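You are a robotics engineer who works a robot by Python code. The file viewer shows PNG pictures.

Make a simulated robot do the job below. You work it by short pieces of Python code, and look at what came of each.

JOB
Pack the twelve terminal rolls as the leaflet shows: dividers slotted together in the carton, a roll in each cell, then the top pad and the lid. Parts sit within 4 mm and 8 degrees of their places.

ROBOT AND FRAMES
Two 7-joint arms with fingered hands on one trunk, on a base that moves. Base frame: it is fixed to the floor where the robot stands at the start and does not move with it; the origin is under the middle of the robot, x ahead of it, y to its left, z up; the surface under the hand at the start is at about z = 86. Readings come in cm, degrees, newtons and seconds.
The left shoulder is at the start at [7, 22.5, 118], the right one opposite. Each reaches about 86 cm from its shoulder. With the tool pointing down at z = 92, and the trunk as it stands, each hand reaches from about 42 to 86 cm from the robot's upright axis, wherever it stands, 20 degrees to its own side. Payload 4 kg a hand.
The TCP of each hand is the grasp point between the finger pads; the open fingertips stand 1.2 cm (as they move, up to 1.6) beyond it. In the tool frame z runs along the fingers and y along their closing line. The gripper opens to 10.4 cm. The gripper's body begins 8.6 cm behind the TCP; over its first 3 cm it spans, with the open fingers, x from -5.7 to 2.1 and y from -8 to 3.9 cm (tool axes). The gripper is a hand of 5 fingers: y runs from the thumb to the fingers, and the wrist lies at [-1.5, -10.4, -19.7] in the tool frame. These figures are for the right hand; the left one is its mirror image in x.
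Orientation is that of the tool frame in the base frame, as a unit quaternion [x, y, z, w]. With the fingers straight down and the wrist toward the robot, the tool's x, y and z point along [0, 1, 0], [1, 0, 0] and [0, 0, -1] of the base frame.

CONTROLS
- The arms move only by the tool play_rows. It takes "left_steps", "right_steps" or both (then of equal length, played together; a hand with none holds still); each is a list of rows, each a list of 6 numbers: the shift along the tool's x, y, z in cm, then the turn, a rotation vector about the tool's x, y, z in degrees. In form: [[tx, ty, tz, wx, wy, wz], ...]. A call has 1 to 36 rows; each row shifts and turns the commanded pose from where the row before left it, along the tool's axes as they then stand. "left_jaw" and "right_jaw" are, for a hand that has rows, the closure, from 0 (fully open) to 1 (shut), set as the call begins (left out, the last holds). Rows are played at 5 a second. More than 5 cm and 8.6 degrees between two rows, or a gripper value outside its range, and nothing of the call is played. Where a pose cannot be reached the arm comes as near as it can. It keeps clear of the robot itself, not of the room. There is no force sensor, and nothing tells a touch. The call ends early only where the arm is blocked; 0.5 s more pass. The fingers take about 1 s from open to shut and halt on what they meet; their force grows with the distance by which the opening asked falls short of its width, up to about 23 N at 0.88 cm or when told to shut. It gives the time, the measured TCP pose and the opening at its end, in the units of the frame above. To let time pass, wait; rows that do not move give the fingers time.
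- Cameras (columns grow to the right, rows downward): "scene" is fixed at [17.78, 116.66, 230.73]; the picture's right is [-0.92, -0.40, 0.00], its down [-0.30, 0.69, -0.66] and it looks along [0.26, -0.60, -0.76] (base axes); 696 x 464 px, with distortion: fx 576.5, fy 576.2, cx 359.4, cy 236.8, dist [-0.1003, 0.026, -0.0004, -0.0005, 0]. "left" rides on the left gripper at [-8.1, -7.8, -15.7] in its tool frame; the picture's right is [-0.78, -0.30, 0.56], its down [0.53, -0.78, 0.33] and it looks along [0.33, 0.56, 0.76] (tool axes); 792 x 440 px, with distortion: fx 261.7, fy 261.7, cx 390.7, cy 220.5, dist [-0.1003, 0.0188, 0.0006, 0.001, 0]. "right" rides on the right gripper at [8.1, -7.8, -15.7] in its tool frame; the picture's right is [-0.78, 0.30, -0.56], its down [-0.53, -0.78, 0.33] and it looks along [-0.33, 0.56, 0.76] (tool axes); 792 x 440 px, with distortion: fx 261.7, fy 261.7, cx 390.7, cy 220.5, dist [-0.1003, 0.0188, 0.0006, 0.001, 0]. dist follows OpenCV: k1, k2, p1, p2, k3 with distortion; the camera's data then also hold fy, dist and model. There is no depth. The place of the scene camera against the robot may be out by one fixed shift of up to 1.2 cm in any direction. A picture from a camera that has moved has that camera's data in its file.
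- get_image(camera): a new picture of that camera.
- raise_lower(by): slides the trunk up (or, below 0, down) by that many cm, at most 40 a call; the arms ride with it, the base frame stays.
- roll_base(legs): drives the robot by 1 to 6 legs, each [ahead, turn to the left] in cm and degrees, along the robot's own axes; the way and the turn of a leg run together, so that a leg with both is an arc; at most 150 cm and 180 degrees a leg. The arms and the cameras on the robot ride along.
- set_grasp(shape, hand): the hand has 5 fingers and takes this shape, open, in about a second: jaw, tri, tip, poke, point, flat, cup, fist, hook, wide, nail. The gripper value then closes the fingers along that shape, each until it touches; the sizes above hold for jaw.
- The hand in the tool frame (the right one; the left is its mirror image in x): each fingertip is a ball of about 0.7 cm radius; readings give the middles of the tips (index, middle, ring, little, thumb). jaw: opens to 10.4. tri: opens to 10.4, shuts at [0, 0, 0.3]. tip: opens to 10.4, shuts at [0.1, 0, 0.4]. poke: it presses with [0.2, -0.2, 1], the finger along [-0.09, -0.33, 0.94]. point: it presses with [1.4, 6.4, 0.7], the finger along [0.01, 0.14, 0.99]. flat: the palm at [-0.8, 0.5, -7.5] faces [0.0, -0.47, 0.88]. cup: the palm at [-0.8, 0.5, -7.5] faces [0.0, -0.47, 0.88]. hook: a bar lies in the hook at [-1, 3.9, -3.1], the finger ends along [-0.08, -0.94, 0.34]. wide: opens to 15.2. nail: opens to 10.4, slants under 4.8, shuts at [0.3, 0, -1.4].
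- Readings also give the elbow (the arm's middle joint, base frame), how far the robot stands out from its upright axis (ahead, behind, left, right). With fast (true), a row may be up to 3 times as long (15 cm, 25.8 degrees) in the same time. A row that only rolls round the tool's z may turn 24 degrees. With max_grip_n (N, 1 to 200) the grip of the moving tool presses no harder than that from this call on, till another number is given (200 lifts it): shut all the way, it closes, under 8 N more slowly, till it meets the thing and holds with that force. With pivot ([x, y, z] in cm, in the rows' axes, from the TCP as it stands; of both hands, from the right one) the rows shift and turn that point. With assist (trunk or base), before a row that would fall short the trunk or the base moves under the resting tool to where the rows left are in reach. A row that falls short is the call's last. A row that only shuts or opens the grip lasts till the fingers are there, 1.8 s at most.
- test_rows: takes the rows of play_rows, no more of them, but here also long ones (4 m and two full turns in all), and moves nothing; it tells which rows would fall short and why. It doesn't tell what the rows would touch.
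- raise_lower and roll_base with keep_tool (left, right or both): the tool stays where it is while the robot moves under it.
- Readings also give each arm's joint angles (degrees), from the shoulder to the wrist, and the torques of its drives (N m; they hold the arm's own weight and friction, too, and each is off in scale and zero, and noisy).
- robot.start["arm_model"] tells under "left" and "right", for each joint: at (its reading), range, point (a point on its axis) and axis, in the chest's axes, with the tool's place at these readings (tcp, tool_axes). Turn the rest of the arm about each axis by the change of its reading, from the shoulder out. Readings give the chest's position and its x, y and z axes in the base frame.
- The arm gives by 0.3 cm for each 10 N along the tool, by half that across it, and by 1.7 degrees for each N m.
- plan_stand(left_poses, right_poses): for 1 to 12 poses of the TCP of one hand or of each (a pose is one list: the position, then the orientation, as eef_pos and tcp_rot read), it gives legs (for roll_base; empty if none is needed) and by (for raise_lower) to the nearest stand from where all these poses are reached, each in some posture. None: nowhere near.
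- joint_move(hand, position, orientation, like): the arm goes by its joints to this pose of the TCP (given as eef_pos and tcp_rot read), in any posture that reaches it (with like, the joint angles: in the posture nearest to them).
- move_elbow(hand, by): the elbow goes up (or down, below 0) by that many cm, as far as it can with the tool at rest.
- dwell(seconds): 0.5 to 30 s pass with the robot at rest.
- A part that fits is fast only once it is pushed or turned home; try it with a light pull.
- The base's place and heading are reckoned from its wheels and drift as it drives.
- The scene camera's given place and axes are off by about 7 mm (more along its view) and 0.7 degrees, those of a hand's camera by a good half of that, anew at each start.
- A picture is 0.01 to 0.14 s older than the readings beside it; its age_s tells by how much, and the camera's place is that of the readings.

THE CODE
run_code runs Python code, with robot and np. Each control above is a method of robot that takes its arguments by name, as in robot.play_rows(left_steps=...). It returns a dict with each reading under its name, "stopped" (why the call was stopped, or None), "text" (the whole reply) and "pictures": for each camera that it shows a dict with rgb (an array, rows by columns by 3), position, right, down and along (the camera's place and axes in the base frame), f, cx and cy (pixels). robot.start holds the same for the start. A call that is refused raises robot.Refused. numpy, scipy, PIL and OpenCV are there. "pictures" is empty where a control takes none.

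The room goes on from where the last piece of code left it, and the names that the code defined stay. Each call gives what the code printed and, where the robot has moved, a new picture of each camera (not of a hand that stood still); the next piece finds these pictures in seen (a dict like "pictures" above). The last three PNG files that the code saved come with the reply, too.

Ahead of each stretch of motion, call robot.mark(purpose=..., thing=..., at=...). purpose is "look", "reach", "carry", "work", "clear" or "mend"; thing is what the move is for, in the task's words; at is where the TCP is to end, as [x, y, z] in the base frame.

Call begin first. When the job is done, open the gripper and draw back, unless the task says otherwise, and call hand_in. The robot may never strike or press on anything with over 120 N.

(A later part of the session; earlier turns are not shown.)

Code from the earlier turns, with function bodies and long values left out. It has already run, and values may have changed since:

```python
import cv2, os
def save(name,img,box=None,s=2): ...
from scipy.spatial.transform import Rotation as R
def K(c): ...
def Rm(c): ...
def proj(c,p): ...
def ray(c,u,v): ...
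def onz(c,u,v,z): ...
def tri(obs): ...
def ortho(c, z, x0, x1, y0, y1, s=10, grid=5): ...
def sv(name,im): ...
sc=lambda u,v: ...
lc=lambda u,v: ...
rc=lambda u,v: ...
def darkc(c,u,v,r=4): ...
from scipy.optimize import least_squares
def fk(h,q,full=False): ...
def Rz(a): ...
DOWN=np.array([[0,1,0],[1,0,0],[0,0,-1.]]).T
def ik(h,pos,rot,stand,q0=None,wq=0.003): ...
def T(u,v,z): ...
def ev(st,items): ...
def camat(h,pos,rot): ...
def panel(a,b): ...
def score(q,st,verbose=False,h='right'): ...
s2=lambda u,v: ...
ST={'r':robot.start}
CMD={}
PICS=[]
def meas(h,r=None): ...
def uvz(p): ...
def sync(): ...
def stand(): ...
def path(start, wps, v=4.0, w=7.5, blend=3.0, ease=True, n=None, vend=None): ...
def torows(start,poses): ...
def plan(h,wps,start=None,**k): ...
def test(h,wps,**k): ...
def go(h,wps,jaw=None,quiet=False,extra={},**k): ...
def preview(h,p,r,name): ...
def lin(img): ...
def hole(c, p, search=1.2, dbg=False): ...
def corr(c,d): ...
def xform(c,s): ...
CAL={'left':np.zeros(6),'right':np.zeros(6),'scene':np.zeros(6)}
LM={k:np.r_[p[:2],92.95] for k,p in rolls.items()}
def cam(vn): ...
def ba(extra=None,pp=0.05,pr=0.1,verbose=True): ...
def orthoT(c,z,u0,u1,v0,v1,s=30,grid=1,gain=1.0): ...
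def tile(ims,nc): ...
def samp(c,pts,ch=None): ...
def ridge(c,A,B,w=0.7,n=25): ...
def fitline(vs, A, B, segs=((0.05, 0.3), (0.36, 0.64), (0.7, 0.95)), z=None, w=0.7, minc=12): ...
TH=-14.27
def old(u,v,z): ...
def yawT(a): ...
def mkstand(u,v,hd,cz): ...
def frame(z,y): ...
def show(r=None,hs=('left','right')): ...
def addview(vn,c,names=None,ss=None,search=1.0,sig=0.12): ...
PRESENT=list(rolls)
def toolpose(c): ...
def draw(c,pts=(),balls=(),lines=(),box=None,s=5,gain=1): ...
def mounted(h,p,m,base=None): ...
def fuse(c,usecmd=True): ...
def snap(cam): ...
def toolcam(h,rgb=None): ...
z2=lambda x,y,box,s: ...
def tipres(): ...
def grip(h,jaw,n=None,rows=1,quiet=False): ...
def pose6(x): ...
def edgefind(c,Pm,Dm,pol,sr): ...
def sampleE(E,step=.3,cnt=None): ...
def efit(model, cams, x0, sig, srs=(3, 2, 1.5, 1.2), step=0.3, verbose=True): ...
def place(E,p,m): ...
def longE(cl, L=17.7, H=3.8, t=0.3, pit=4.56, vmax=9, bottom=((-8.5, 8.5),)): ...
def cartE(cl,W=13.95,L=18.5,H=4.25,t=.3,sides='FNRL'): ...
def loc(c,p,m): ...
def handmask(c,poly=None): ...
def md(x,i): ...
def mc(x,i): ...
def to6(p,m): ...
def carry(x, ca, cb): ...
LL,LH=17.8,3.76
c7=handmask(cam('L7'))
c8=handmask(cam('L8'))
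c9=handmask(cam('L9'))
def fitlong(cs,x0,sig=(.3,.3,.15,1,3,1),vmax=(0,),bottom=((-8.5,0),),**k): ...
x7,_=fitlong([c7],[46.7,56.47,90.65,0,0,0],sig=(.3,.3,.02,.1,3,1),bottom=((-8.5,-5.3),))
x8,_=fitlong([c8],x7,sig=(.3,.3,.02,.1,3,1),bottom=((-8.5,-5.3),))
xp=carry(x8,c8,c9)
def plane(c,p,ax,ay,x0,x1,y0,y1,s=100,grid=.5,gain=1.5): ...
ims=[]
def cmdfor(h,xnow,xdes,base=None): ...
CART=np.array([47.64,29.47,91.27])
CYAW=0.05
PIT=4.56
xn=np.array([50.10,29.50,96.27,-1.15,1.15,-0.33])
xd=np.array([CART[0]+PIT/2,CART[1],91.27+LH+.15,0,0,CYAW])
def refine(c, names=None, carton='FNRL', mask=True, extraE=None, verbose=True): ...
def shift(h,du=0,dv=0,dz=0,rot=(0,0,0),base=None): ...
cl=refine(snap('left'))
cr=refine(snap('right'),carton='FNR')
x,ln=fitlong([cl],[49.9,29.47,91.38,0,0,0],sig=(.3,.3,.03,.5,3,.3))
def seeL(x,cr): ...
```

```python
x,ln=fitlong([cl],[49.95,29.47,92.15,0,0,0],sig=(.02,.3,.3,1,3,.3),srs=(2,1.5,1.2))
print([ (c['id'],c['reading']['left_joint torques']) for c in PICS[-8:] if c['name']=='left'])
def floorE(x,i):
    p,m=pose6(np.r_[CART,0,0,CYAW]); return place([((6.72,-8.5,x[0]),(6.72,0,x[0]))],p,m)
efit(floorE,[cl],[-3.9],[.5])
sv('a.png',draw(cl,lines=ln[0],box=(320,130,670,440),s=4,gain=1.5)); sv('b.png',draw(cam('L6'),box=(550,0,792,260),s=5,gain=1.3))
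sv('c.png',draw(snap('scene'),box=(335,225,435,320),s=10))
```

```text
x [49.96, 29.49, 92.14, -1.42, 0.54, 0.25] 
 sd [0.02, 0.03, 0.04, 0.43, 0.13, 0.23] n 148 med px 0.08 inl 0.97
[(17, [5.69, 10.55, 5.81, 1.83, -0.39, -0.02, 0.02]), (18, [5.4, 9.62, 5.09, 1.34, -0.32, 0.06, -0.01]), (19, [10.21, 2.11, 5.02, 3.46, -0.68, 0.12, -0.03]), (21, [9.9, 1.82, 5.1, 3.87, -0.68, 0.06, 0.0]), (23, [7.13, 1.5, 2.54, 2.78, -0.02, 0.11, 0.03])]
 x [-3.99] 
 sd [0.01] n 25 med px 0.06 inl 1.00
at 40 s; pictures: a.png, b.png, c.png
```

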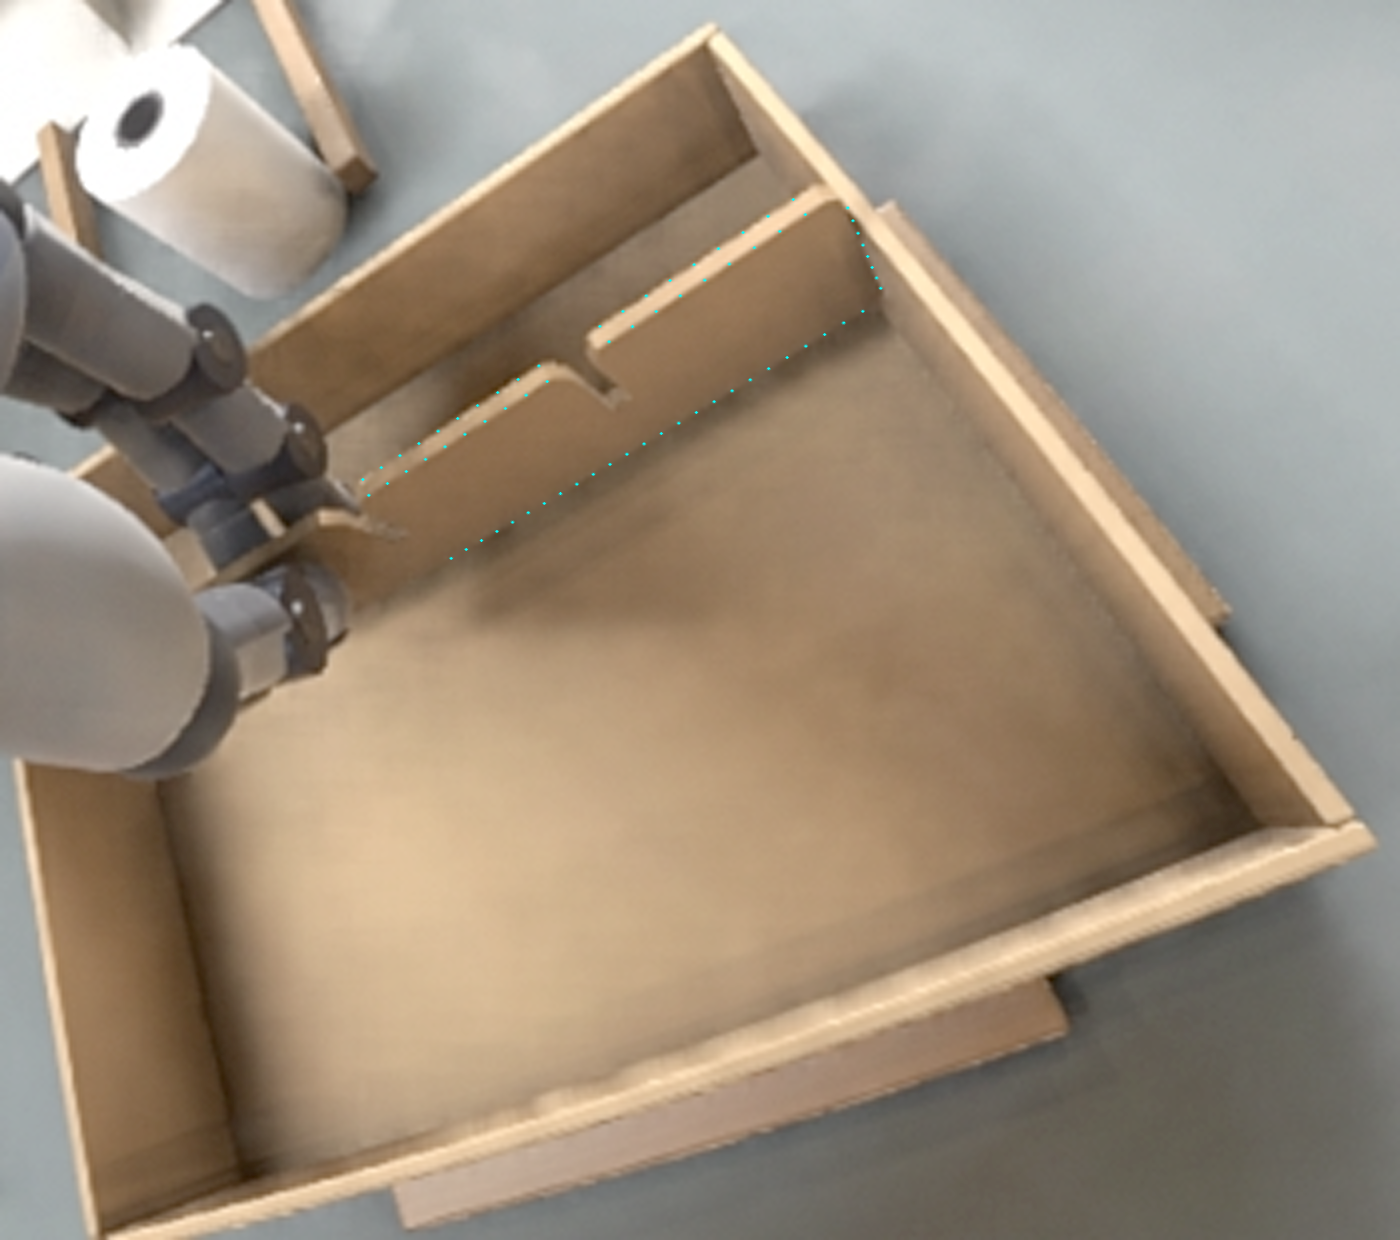

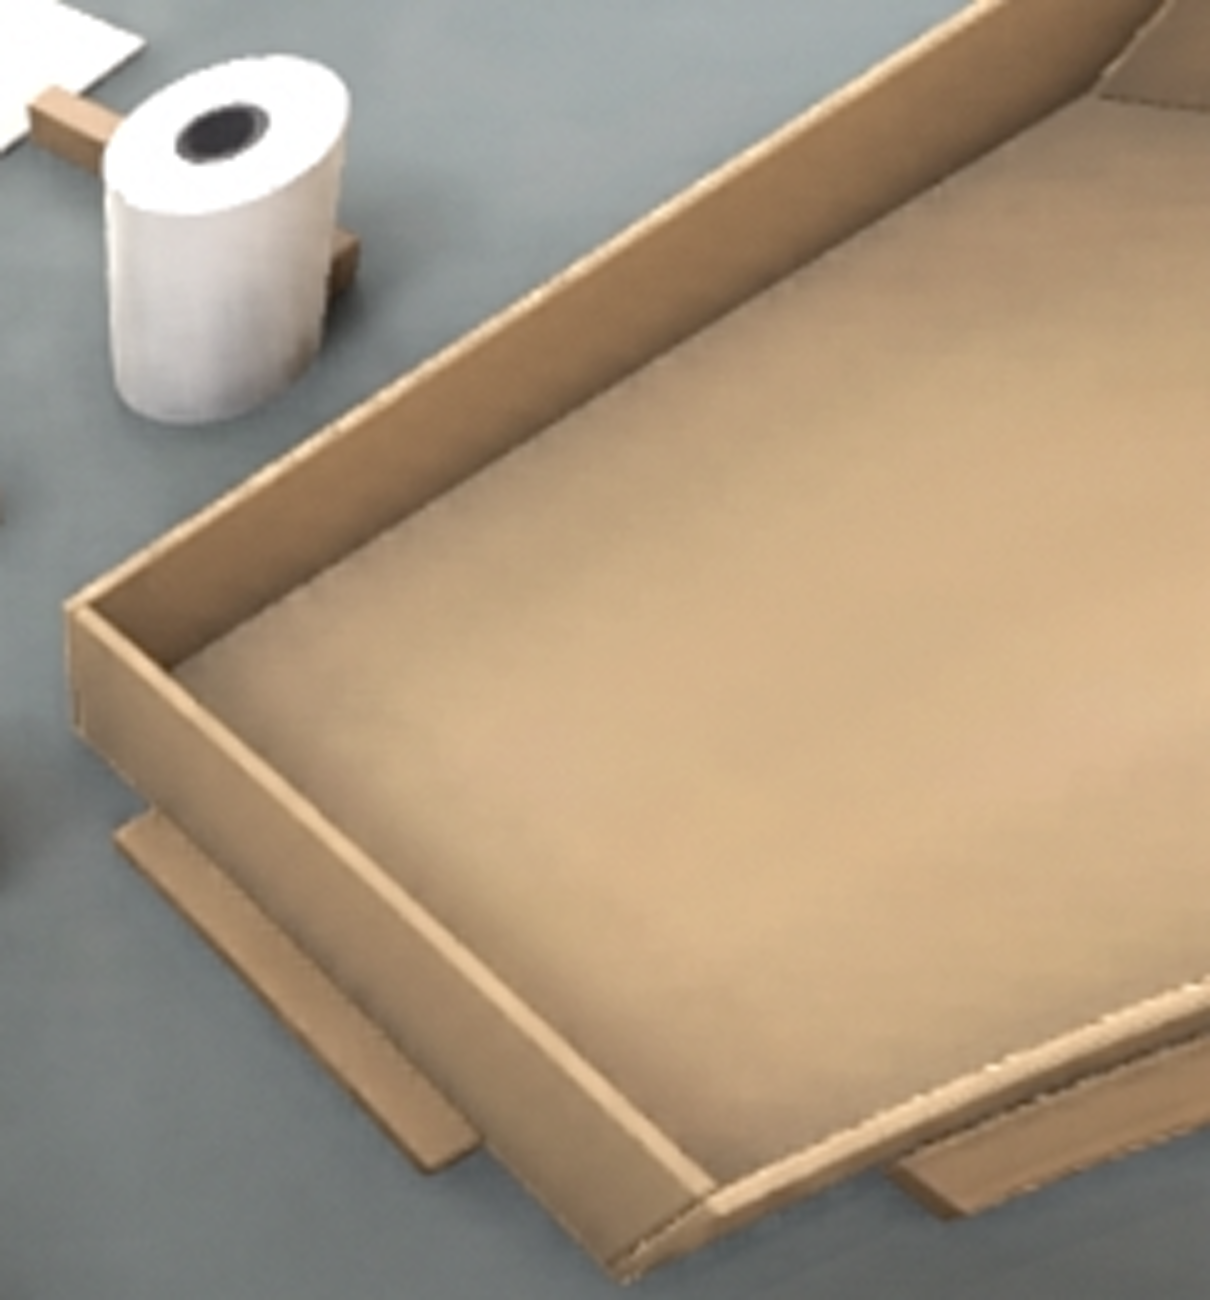

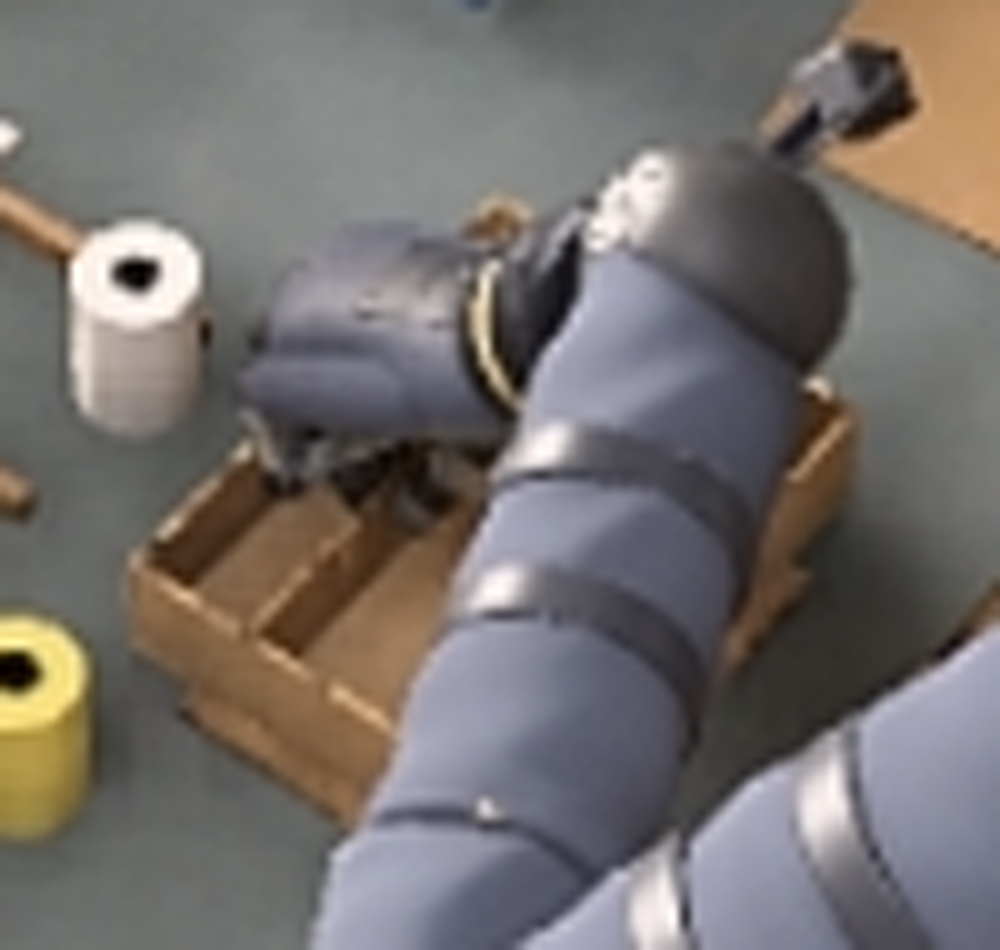

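```python
Sx=corr(snap('scene'),CAL['scene'])
def topl(x,a,b): 
    p,m=pose6(x); return p+m@[0,a,0],p+m@[0,b,0]
ims=[]
for pitch,yaw in ((0,1.0),(-1.42,.25),(-2.8,-.5)):
    xx=np.array([49.96,29.49,92.14,pitch,0,yaw]); A,B=topl(xx,-8.7,8.7)
    ims.append(draw(Sx,lines=[(A,B)]+[e[:2] for e in place(cartE(None,sides='FL'),*pose6(np.r_[CART,0,0,CYAW]))[::2]],box=(345,260,385,305),s=13))
sv('a.png',tile(ims,3))
sv('b.png',orthoT(cr,92.1,48,52,19,36,85,.5,1.5))
for yaw in (.25,-.5):
    x,ln=fitlong([cl],[49.97,29.47,92.15,-1.4+(yaw-.25)*1.9,0,yaw],sig=(.02,.3,.3,3,3,.02),srs=(2,1.5,1.2))
p,m=pose6(x); sv('c.png',plane(cl,p-m[:,0]*.155,-m[:,1],m[:,2],-2,9.6,-4.6,.8,s=100))
```

```text
x [49.98, 29.48, 92.1, -1.43, 0.61, 0.25] 
 sd [0.02, 0.01, 0.04, 0.12, 0.1, 0.02] n 148 med px 0.08 inl 0.96
 x [49.98, 29.57, 92.09, -2.85, 0.38, -0.5] 
 sd [0.02, 0.01, 0.04, 0.12, 0.1, 0.02] n 146 med px 0.07 inl 0.99
at 40 s; pictures: a.png, b.png, c.png
```

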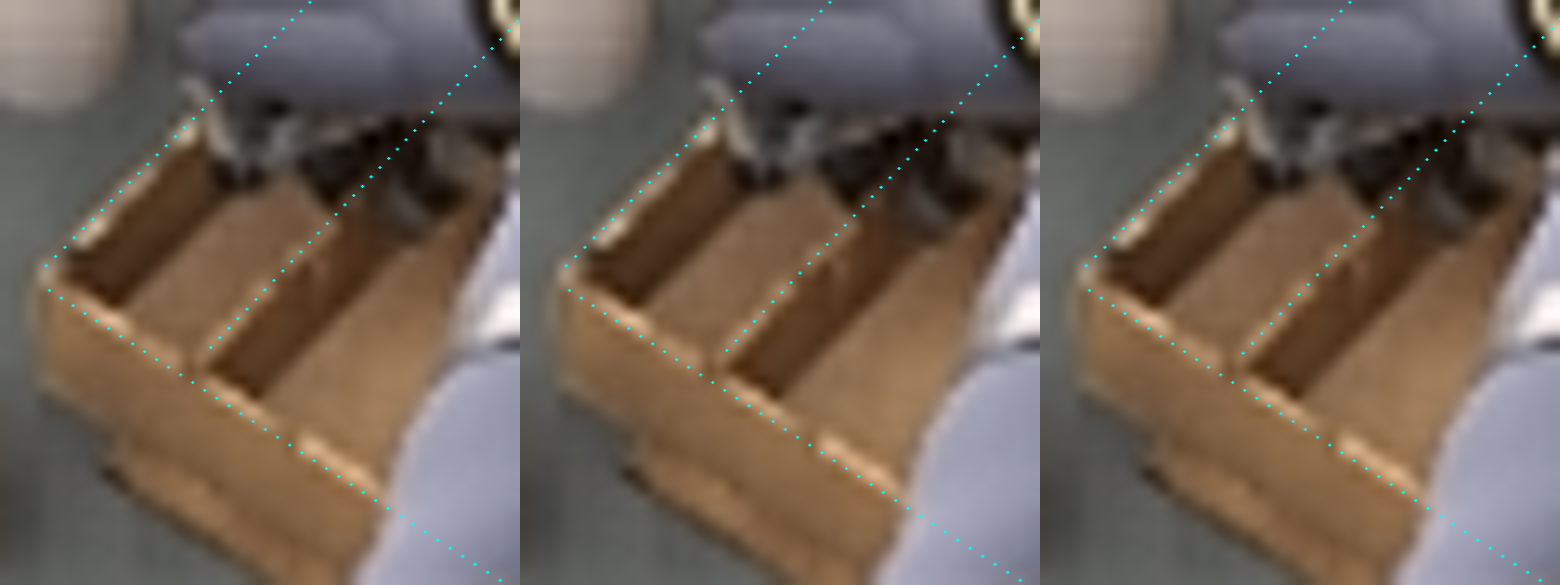

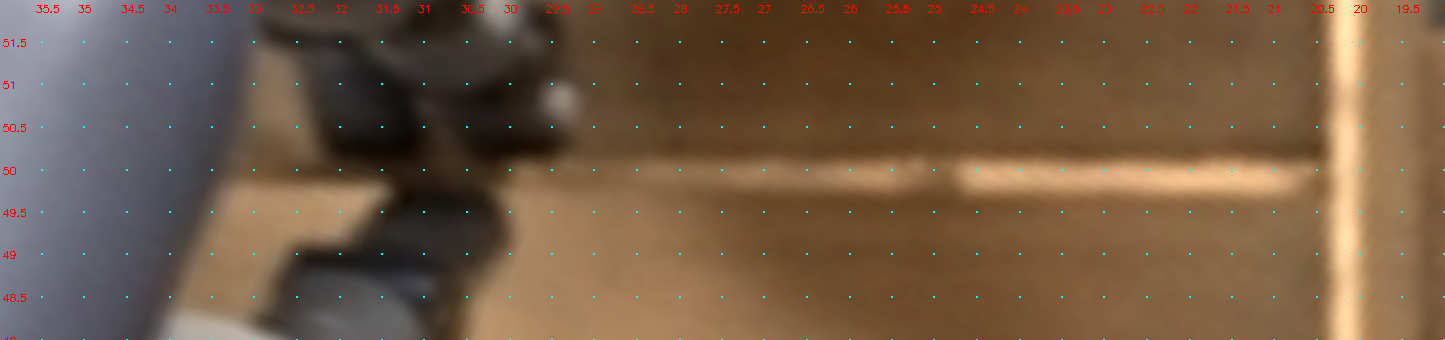

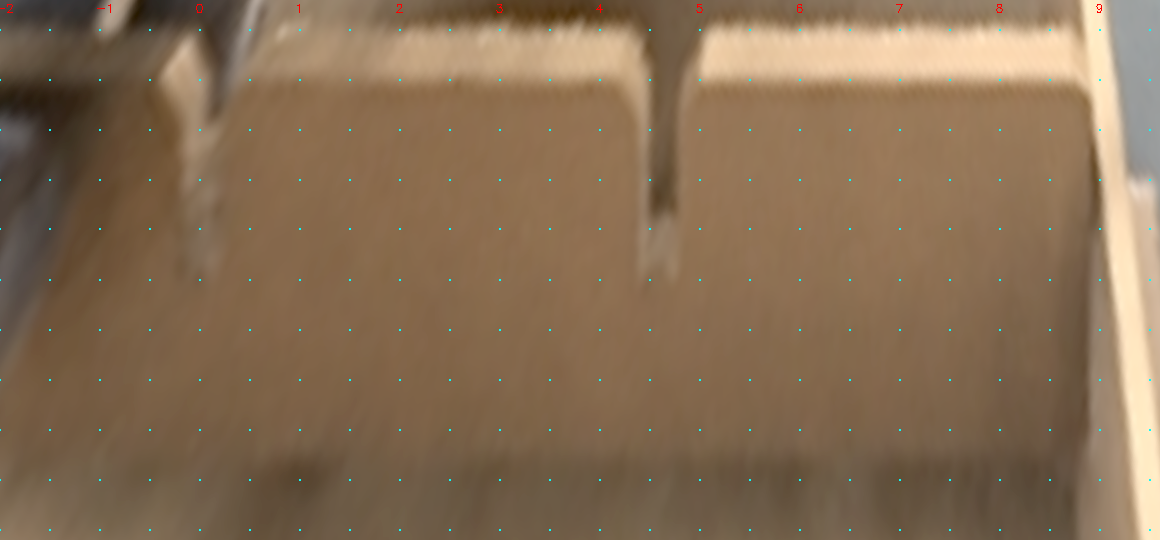

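```python
robot.mark(purpose='mend',thing='first long divider, cocked in the carton',at=T(50,31.4,90.1).tolist())
base=shift('left',0.05,0,0.3)
xn=np.array([49.98,29.53,92.1,-2.8,0.4,-0.5]); xd=np.array([49.92,29.5,91.9,0,0,0])
go('left',[cmdfor('left',xn,xd,base)],jaw=1,extra={'max_grip_n':16},v=.3,w=1)
def both(xd,carton='FNR'):
    cl=refine(snap('left'),verbose=False); cr=refine(snap('right'),carton=carton,verbose=False); return cl,cr
def longfit2(cl,cr,x0,segs=((0.02,.1),(.1,.2),(.27,.35),(.35,.44)),srs=(4,3,2,1.2)):
    p,m=pose6(x0); pts=[]
    for a,b in segs:
        r=ridge(cr,p+m@[0,-8.9+17.8*a,0],p+m@[0,-8.9+17.8*b,0],.45)
        if r is not None and r[1]>4: pts.append(uvz(r[0]))
    pts=np.array(pts); k,u0=np.polyfit(pts[:,1]-x0[1],pts[:,0],1); print(' right view',pts[:,:2].round(2).tolist(),'u %.2f yaw %.2f'%(u0,-np.degrees(k)))
    x0=np.array(x0,float); x0[0]=u0; x0[5]=-np.degrees(k)
    return fitlong([cl],x0,sig=(.02,.3,.4,3,3,.1),srs=srs)
cl,cr=both(xd); x,ln=longfit2(cl,cr,xd)
sv('a.png',draw(cl,lines=ln[0],box=(370,140,590,310),s=6,gain=1.3)); sv('b.png',orthoT(cr,91.9,48,52,19,36,85,.5,1.5))
```

```text
t 41.3 stopped None base [9.15, 16.99, -15.0] chest [9.3, 17.08, 133.04]
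  left uvz [50.05 31.34 90.96] err [ 0.07 -0.03  0.02] [-0.32 -0.12  0.08] w 0.25 q [ 34.  39. -71. 118.   6. -83.  73.] elb [ 28.  61. 111.]
   tips [[-0.79, 0.58, 0.25], [0.87, 0.59, 0.24], [2.47, -0.48, -6.59], [3.74, -0.51, -7.1], [0.0, -0.67, 0.19]]
 right view [[49.95, 21.67], [49.95, 23.27], [49.97, 26.12], [49.97, 27.63]] u 49.98 yaw -0.23
 x [49.98, 29.53, 91.6, -2.76, -2.73, -0.25] 
 sd [0.02, 0.01, 0.04, 0.2, 0.11, 0.09] n 103 med px 0.04 inl 0.98
at 41 s; pictures: scene, a.png, b.png
```

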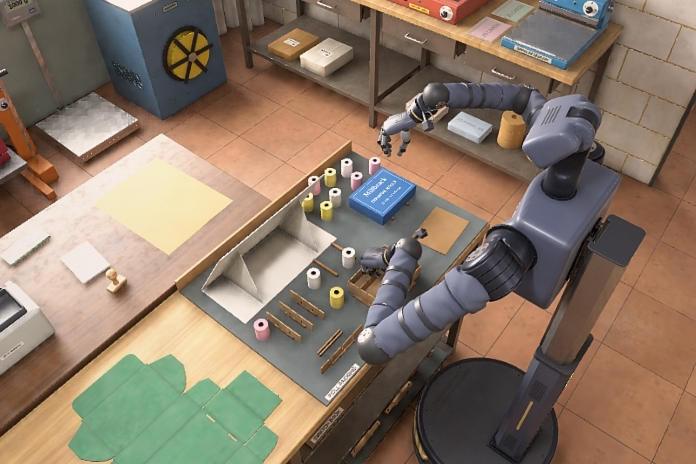

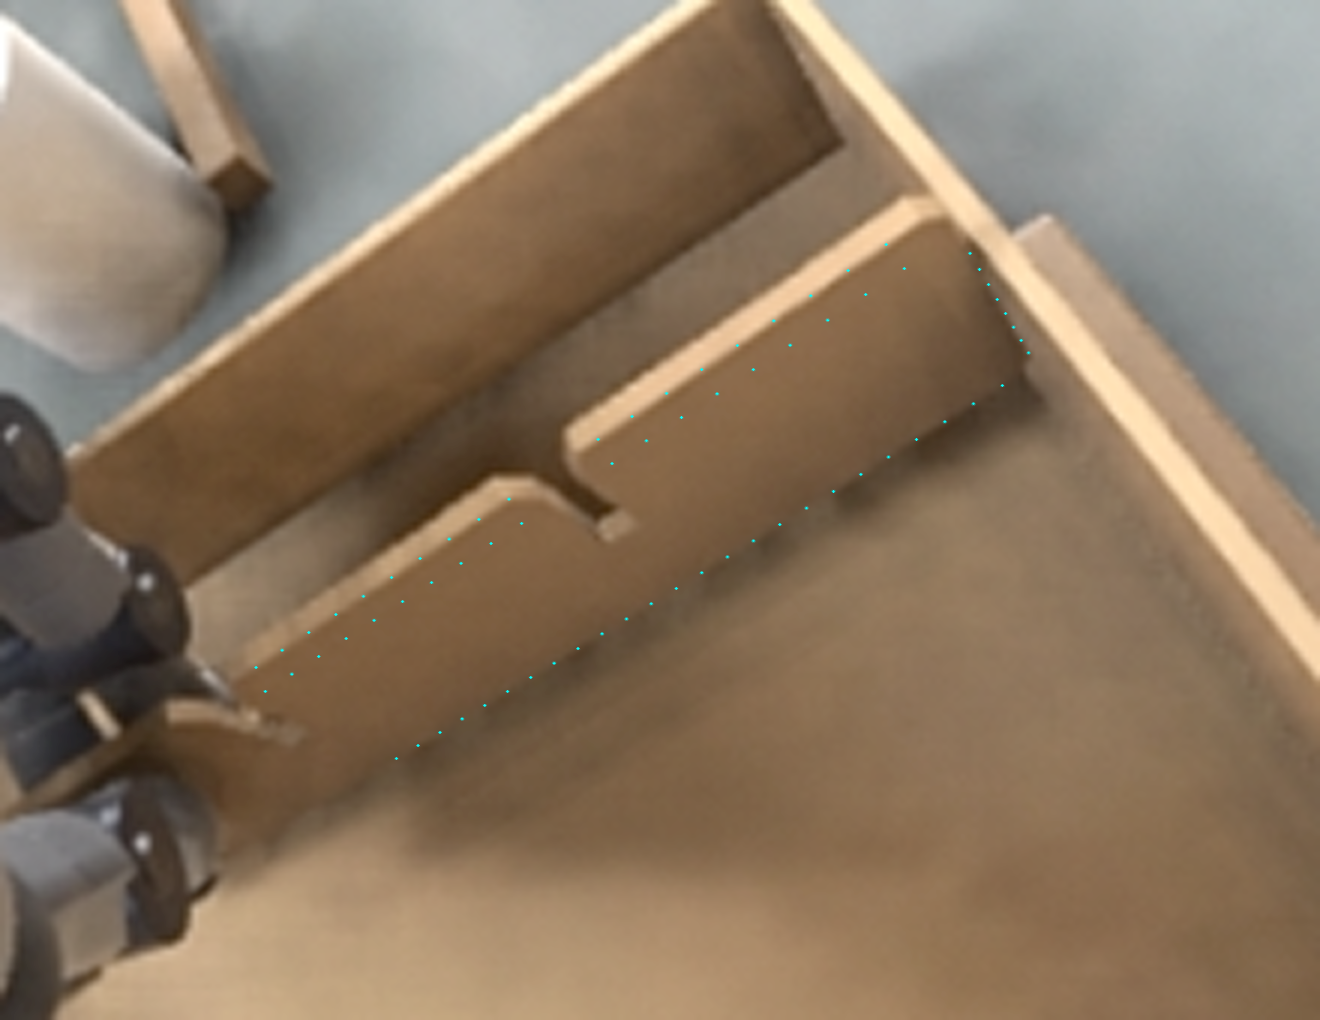

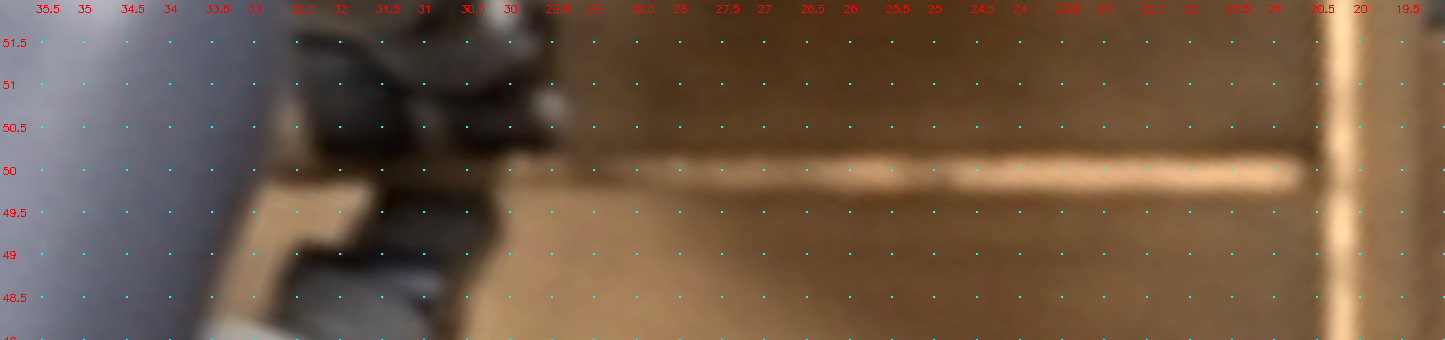

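```python
def longfit2(cl,cr,x0,segs=((0.02,.1),(.1,.2),(.27,.35),(.35,.44)),dzs=(-.6,-.3,0,.3,.6),tilt=3):
    p,m=pose6(x0); pts=[]
    for a,b in segs:
        r=ridge(cr,p+m@[0,-8.9+17.8*a,0],p+m@[0,-8.9+17.8*b,0],.45)
        if r is not None and r[1]>4: pts.append(uvz(r[0]))
    pts=np.array(pts); k,u0=np.polyfit(pts[:,1]-x0[1],pts[:,0],1); print(' right view',pts[:,:2].round(2).tolist(),'u %.2f yaw %.2f'%(u0,-np.degrees(k)))
    x0=np.array(x0,float); x0[0]=u0; x0[5]=-np.degrees(k); best=None
    for dz in dzs:
        for dp in (-1.5,0,1.5):
            x,ln=fitlong([cl],x0+[0,0,dz,dp,0,0],sig=(.02,.3,.4,3,tilt,.1),srs=(2.5,1.5),verbose=False)
            p,m=pose6(x); Pm,Dm,Pl,cn=sampleE(place(longE(loc(cl,p,m),LL,LH,.31,vmax=0,bottom=((-8.5,0),)),p,m),.15)
            q,n,ok,mg=edgefind(cl,Pm,Dm,Pl,1.0); s=np.sum(np.sqrt(mg)*ok*(np.abs(((proj(cl,Pm)-q)*n).sum(1))<.5))
            if best is None or s>best[0]: best=(s,x,ln)
    print(' fit',best[1].round(2).tolist(),'score',round(best[0])); return best[1],best[2]
x,ln=longfit2(cl,cr,[49.95,29.5,92.1,-2,0,0])
go('left',[shift('left',-.03,0,.5)],v=.3)
cl,cr=both(xd); x,ln=longfit2(cl,cr,[49.95,29.5,92.5,0,0,0]); print(ST['r']['left_joint torques'])
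sv('a.png',draw(cl,lines=ln[0],box=(370,140,590,310),s=6,gain=1.3))
```

```text
right view [[49.94, 21.67], [49.96, 23.27], [49.98, 26.12], [49.96, 27.63]] u 49.98 yaw -0.23
 fit [49.99, 29.42, 92.11, -2.61, 1.0, -0.25] score 979
t 42.3 stopped None base [9.15, 16.99, -15.0] chest [9.28, 17.14, 132.99]
  left uvz [49.97 31.37 91.27] err [ 0.02 -0.   -0.17] [-0.25 -0.03  0.08] w 0.21 q [ 34.  39. -71. 118.   7. -83.  73.] elb [ 28.  61. 111.]
   tips [[-0.79, 0.58, 0.25], [0.87, 0.59, 0.24], [2.47, -0.48, -6.59], [3.74, -0.51, -7.1], [0.0, -0.67, 0.19]]
 right view [[50.0, 21.67], [50.0, 23.27], [49.98, 26.12], [49.98, 27.63]] u 49.97 yaw 0.23
 fit [49.98, 29.53, 92.18, -1.8, 1.58, 0.23] score 1042
[10.64, 1.95, 5.14, 4.32, -0.7, -0.12, -0.09]
at 42 s; pictures: scene, left, a.png
```

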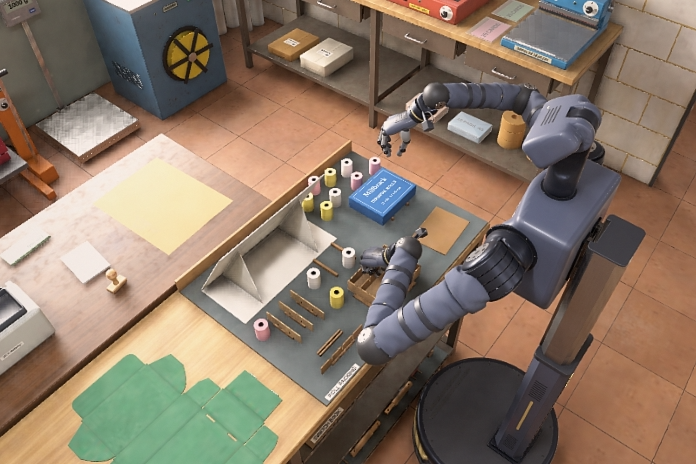

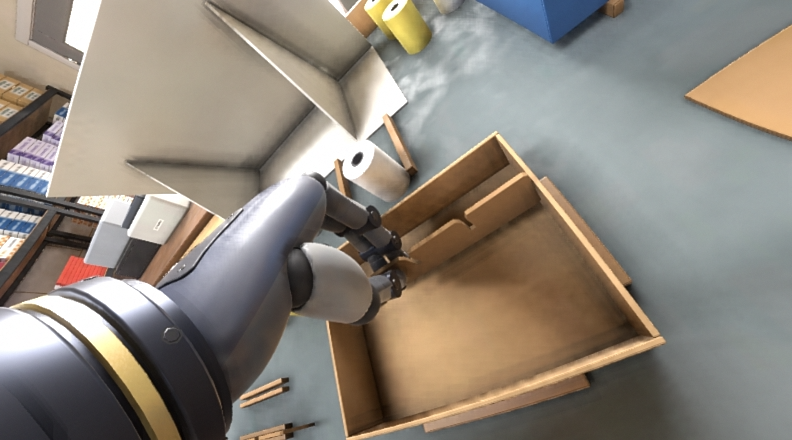

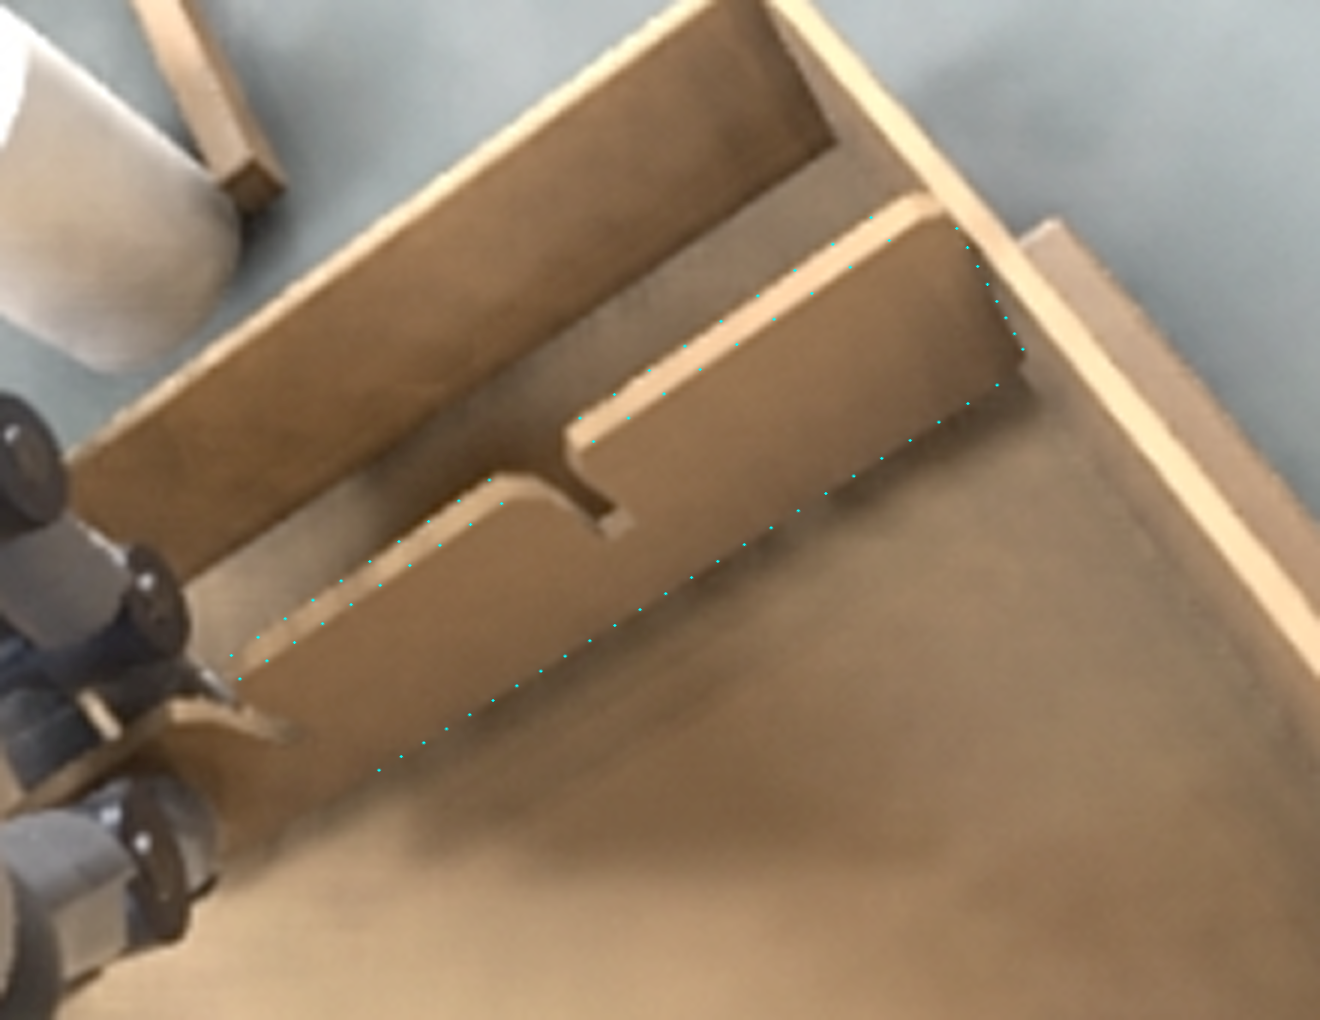

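```python
def toolof(cc):
    tc=toolcam(cc['name']); m=Rm(cc).T@Rm(tc); return cc['position']-m@tc['position'],m
def jac(h,r):
    q=np.array(r[h+'_joint angles'],float); p,m=fk(h,q); J=[]; B=Rz(-TH)@np.array(r['chest axes']).T
    for i in range(7):
        d=q.copy(); d[i]+=.01; a,b=fk(h,d); J.append(np.r_[B@(a-p)/100,B@R.from_matrix(b@m.T).as_rotvec()]/np.radians(.01))
    return np.array(J)
def force(h,r,r0):
    J=jac(h,r)[:,:3]; dt=np.array(r[h+'_joint torques'])-r0[h+'_joint torques']; w=np.array([1,1,1,1,2,2,2])
    return -np.linalg.lstsq(J*w[:,None],dt*w,rcond=None)[0]
ls=[c for c in PICS if c['name']=='left'][-5:]
for c in ls:
    cc=refine(c,verbose=False); p,m=toolof(cc)
    print(c['id'],'cmd',uvz(c['cmd'][0]),to6(c['cmd'][0],c['cmd'][1]@DOWN.T)[3:],'seen',uvz(p),to6(p,m@DOWN.T)[3:],'F',force('left',c['reading'],ls[1]['reading']),c['reading']['left_joint torques'])
```

```text
19 cmd [50.07 31.37 95.6 ] [0. 0. 0.] seen [50.14 31.4  95.61] [-0.11 -0.   -0.06] F [-0.9  -0.08  0.73] [10.21, 2.11, 5.02, 3.46, -0.68, 0.12, -0.03]
21 cmd [49.89 31.36 94.55] [ 1.15 -1.15  0.38] seen [49.81 31.39 94.52] [ 1.03 -1.29  0.24] F [-0. -0. -0.] [9.9, 1.82, 5.1, 3.87, -0.68, 0.06, 0.0]
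23 cmd [49.99 31.36 90.75] [ 1.15 -1.15  0.38] seen [50.06 31.33 91.09] [ 0.99 -1.72  0.25] F [0.39 1.55 6.8 ] [7.13, 1.5, 2.54, 2.78, -0.02, 0.11, 0.03]
27 cmd [49.97 31.38 90.94] [ 3.95 -1.55  0.86] seen [50.03 31.35 91.02] [ 3.66 -1.63  0.87] F [ 0.55 -0.33  3.89] [8.24, 1.85, 3.54, 2.81, -0.38, -0.38, -0.03]
29 cmd [49.94 31.38 91.44] [ 3.95 -1.55  0.86] seen [50.02 31.35 91.07] [ 3.35 -1.17  0.51] F [ 1.11 -0.75 -2.29] [10.64, 1.95, 5.14, 4.32, -0.7, -0.12, -0.09]
at 42 s; pictures: none, as the robot has not moved
```

```python
def tiltT(a,ru=0,rv=0): return Rz(TH)@R.from_rotvec(np.radians([ru,rv,0])).as_matrix()@Rz(-TH)@yawT(a)
go('left',[shift('left',0,0,-.3)],jaw=0.86,n=2,quiet=True)
go('left',[(T(49.93,27.2,91.4),tiltT(0,0,-1.2))],v=1.5)
cl,cr=both(xd); cl['mask']=None
sv('a.png',draw(cl,box=(320,130,600,350),s=5,gain=1.3))
grip('left',1,16); r0=ST['r']
cl,cr=both(xd); sv('b.png',draw(cl,box=(320,130,600,350),s=5,gain=1.3))
```

```text
t 44.4 stopped None base [9.15, 16.99, -15.0] chest [9.33, 17.11, 133.15]
  left uvz [50.01 27.09 91.11] err [ 0.08 -0.11 -0.29] [0.21 0.16 0.05] w 1.49 q [ 34.  34. -71. 116.   6. -83.  74.] elb [ 29.  58. 110.]
   tips [[-0.87, 1.49, 0.33], [0.83, 1.36, 0.44], [2.46, -0.64, -5.66], [3.58, -0.79, -6.19], [0.03, -1.48, 0.23]]
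t 45.5 stopped None base [9.15, 16.99, -15.0] chest [9.34, 17.13, 133.15]
  left uvz [50.02 27.13 91.15] err [ 0.09 -0.07 -0.25] [0.21 0.16 0.05] w 0.0 q [ 34.  34. -71. 116.   7. -83.  74.] elb [ 29.  58. 110.]
   tips [[-0.96, 0.81, 0.4], [0.8, 0.71, 0.39], [2.5, -0.79, -5.56], [3.57, -0.78, -6.25], [0.03, -0.56, 0.29]]
at 46 s; pictures: scene, left, a.png, b.png
```

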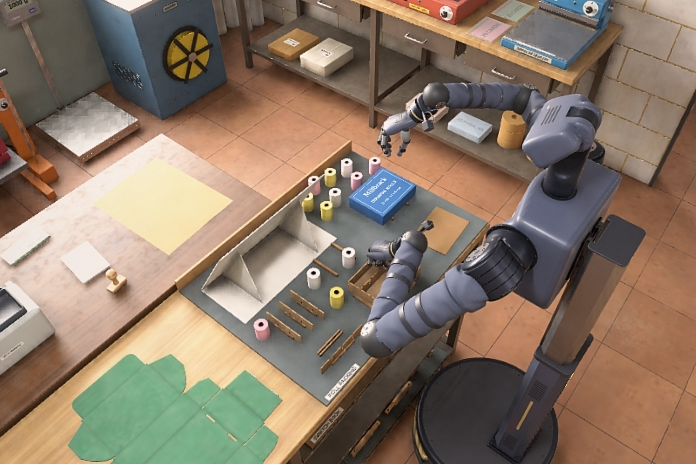

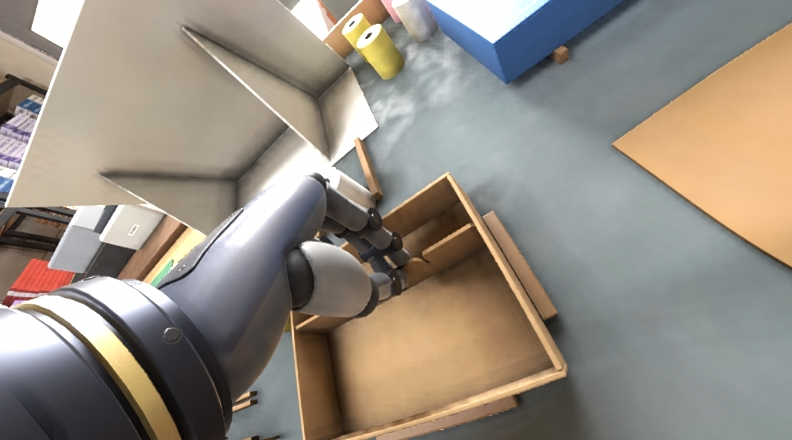

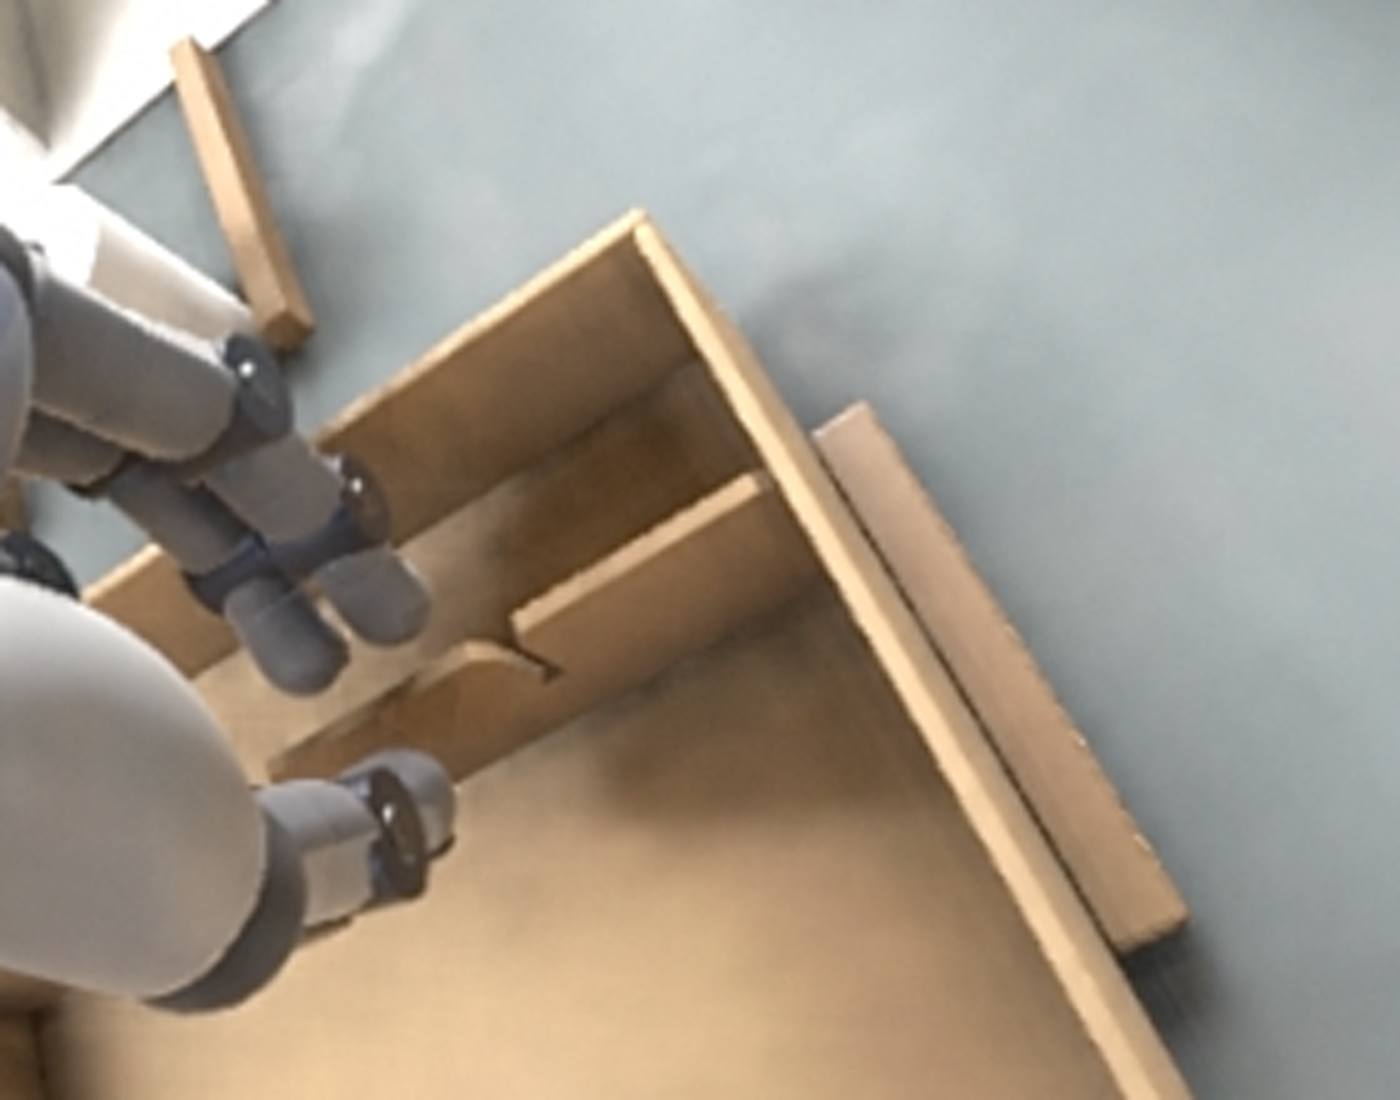

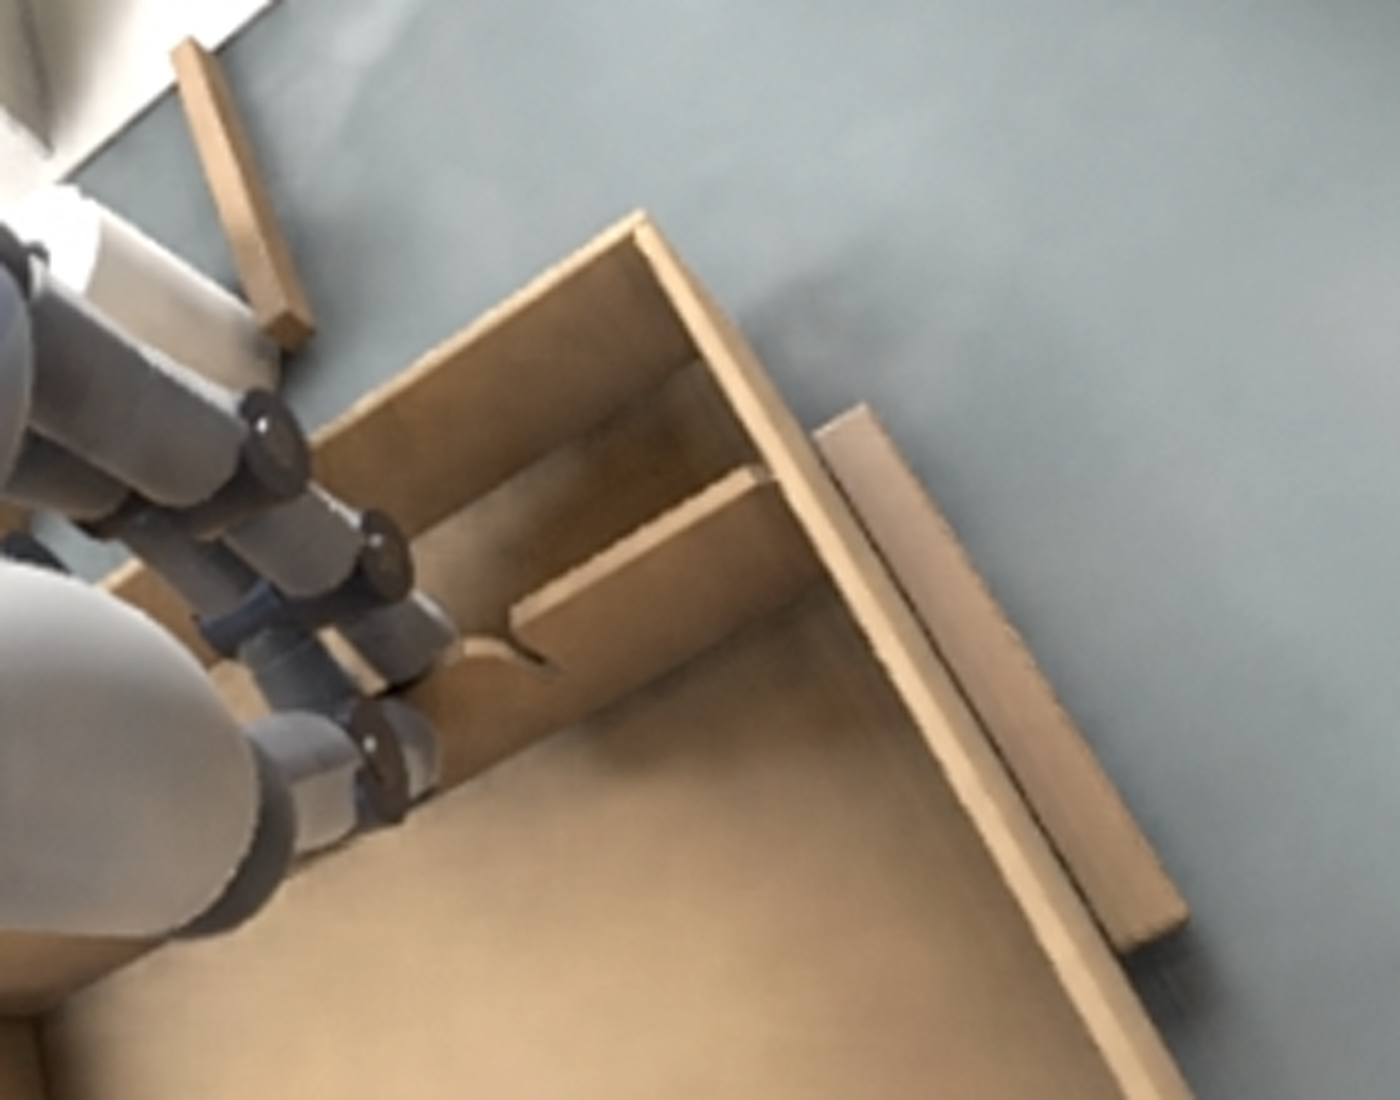

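```python
def fitlong(cs,x0,sig=(.3,.3,.15,1,3,1),vmax=(9,),bottom=((-8.,8.),),**k):
    def md(x,i):
        p,m=pose6(x); return place(longE(loc(cs[i],p,m),LL,LH,.31,vmax=vmax[min(i,len(vmax)-1)],bottom=bottom),p,m)
    x=efit(md,cs,x0,sig,step=.15,**k); return x,[[e[:2] for e in md(x,i)] for i in range(len(cs))]
ls=[c for c in PICS if c['name']=='left'][-2:]
for c in ls:
    cc=refine(c); x,ln=fitlong([cc],[50.0,29.47,91.04,0,0,0],sig=(.3,.1,.02,.02,3,1),bottom=((-7.5,8),)); print(uvz(toolof(cc)[0]))
sv('a.png',draw(cc,lines=ln[0],box=(280,190,520,360),s=6,gain=1.3))
sv('b.png',orthoT(cr,91.04,48,52,19,40,70,.5,1.5))
```

```text
left trim [-0.01 -0.07  0.07 -0.2   0.02 -0.04] holes [('Y2', 0.1), ('Y3', 0.1)] edge (np.int64(184), np.float64(0.11))
 x [49.96, 29.58, 91.01, -0.0, 0.05, -0.06] 
 sd [0.01, 0.02, 0.03, 0.02, 0.15, 0.05] n 118 med px 0.13 inl 0.95
[50.02 27.16 91.21]
left trim [-0.01 -0.07  0.04 -0.15  0.02 -0.04] holes [('Y2', 0.2), ('Y3', 0.1)] edge (np.int64(184), np.float64(0.12))
 x [50.03, 29.62, 91.03, 0.0, 2.01, 0.27] 
 sd [0.01, 0.01, 0.02, 0.02, 0.11, 0.04] n 121 med px 0.08 inl 0.97
[50.01 27.16 91.25]
at 46 s; pictures: a.png, b.png
```

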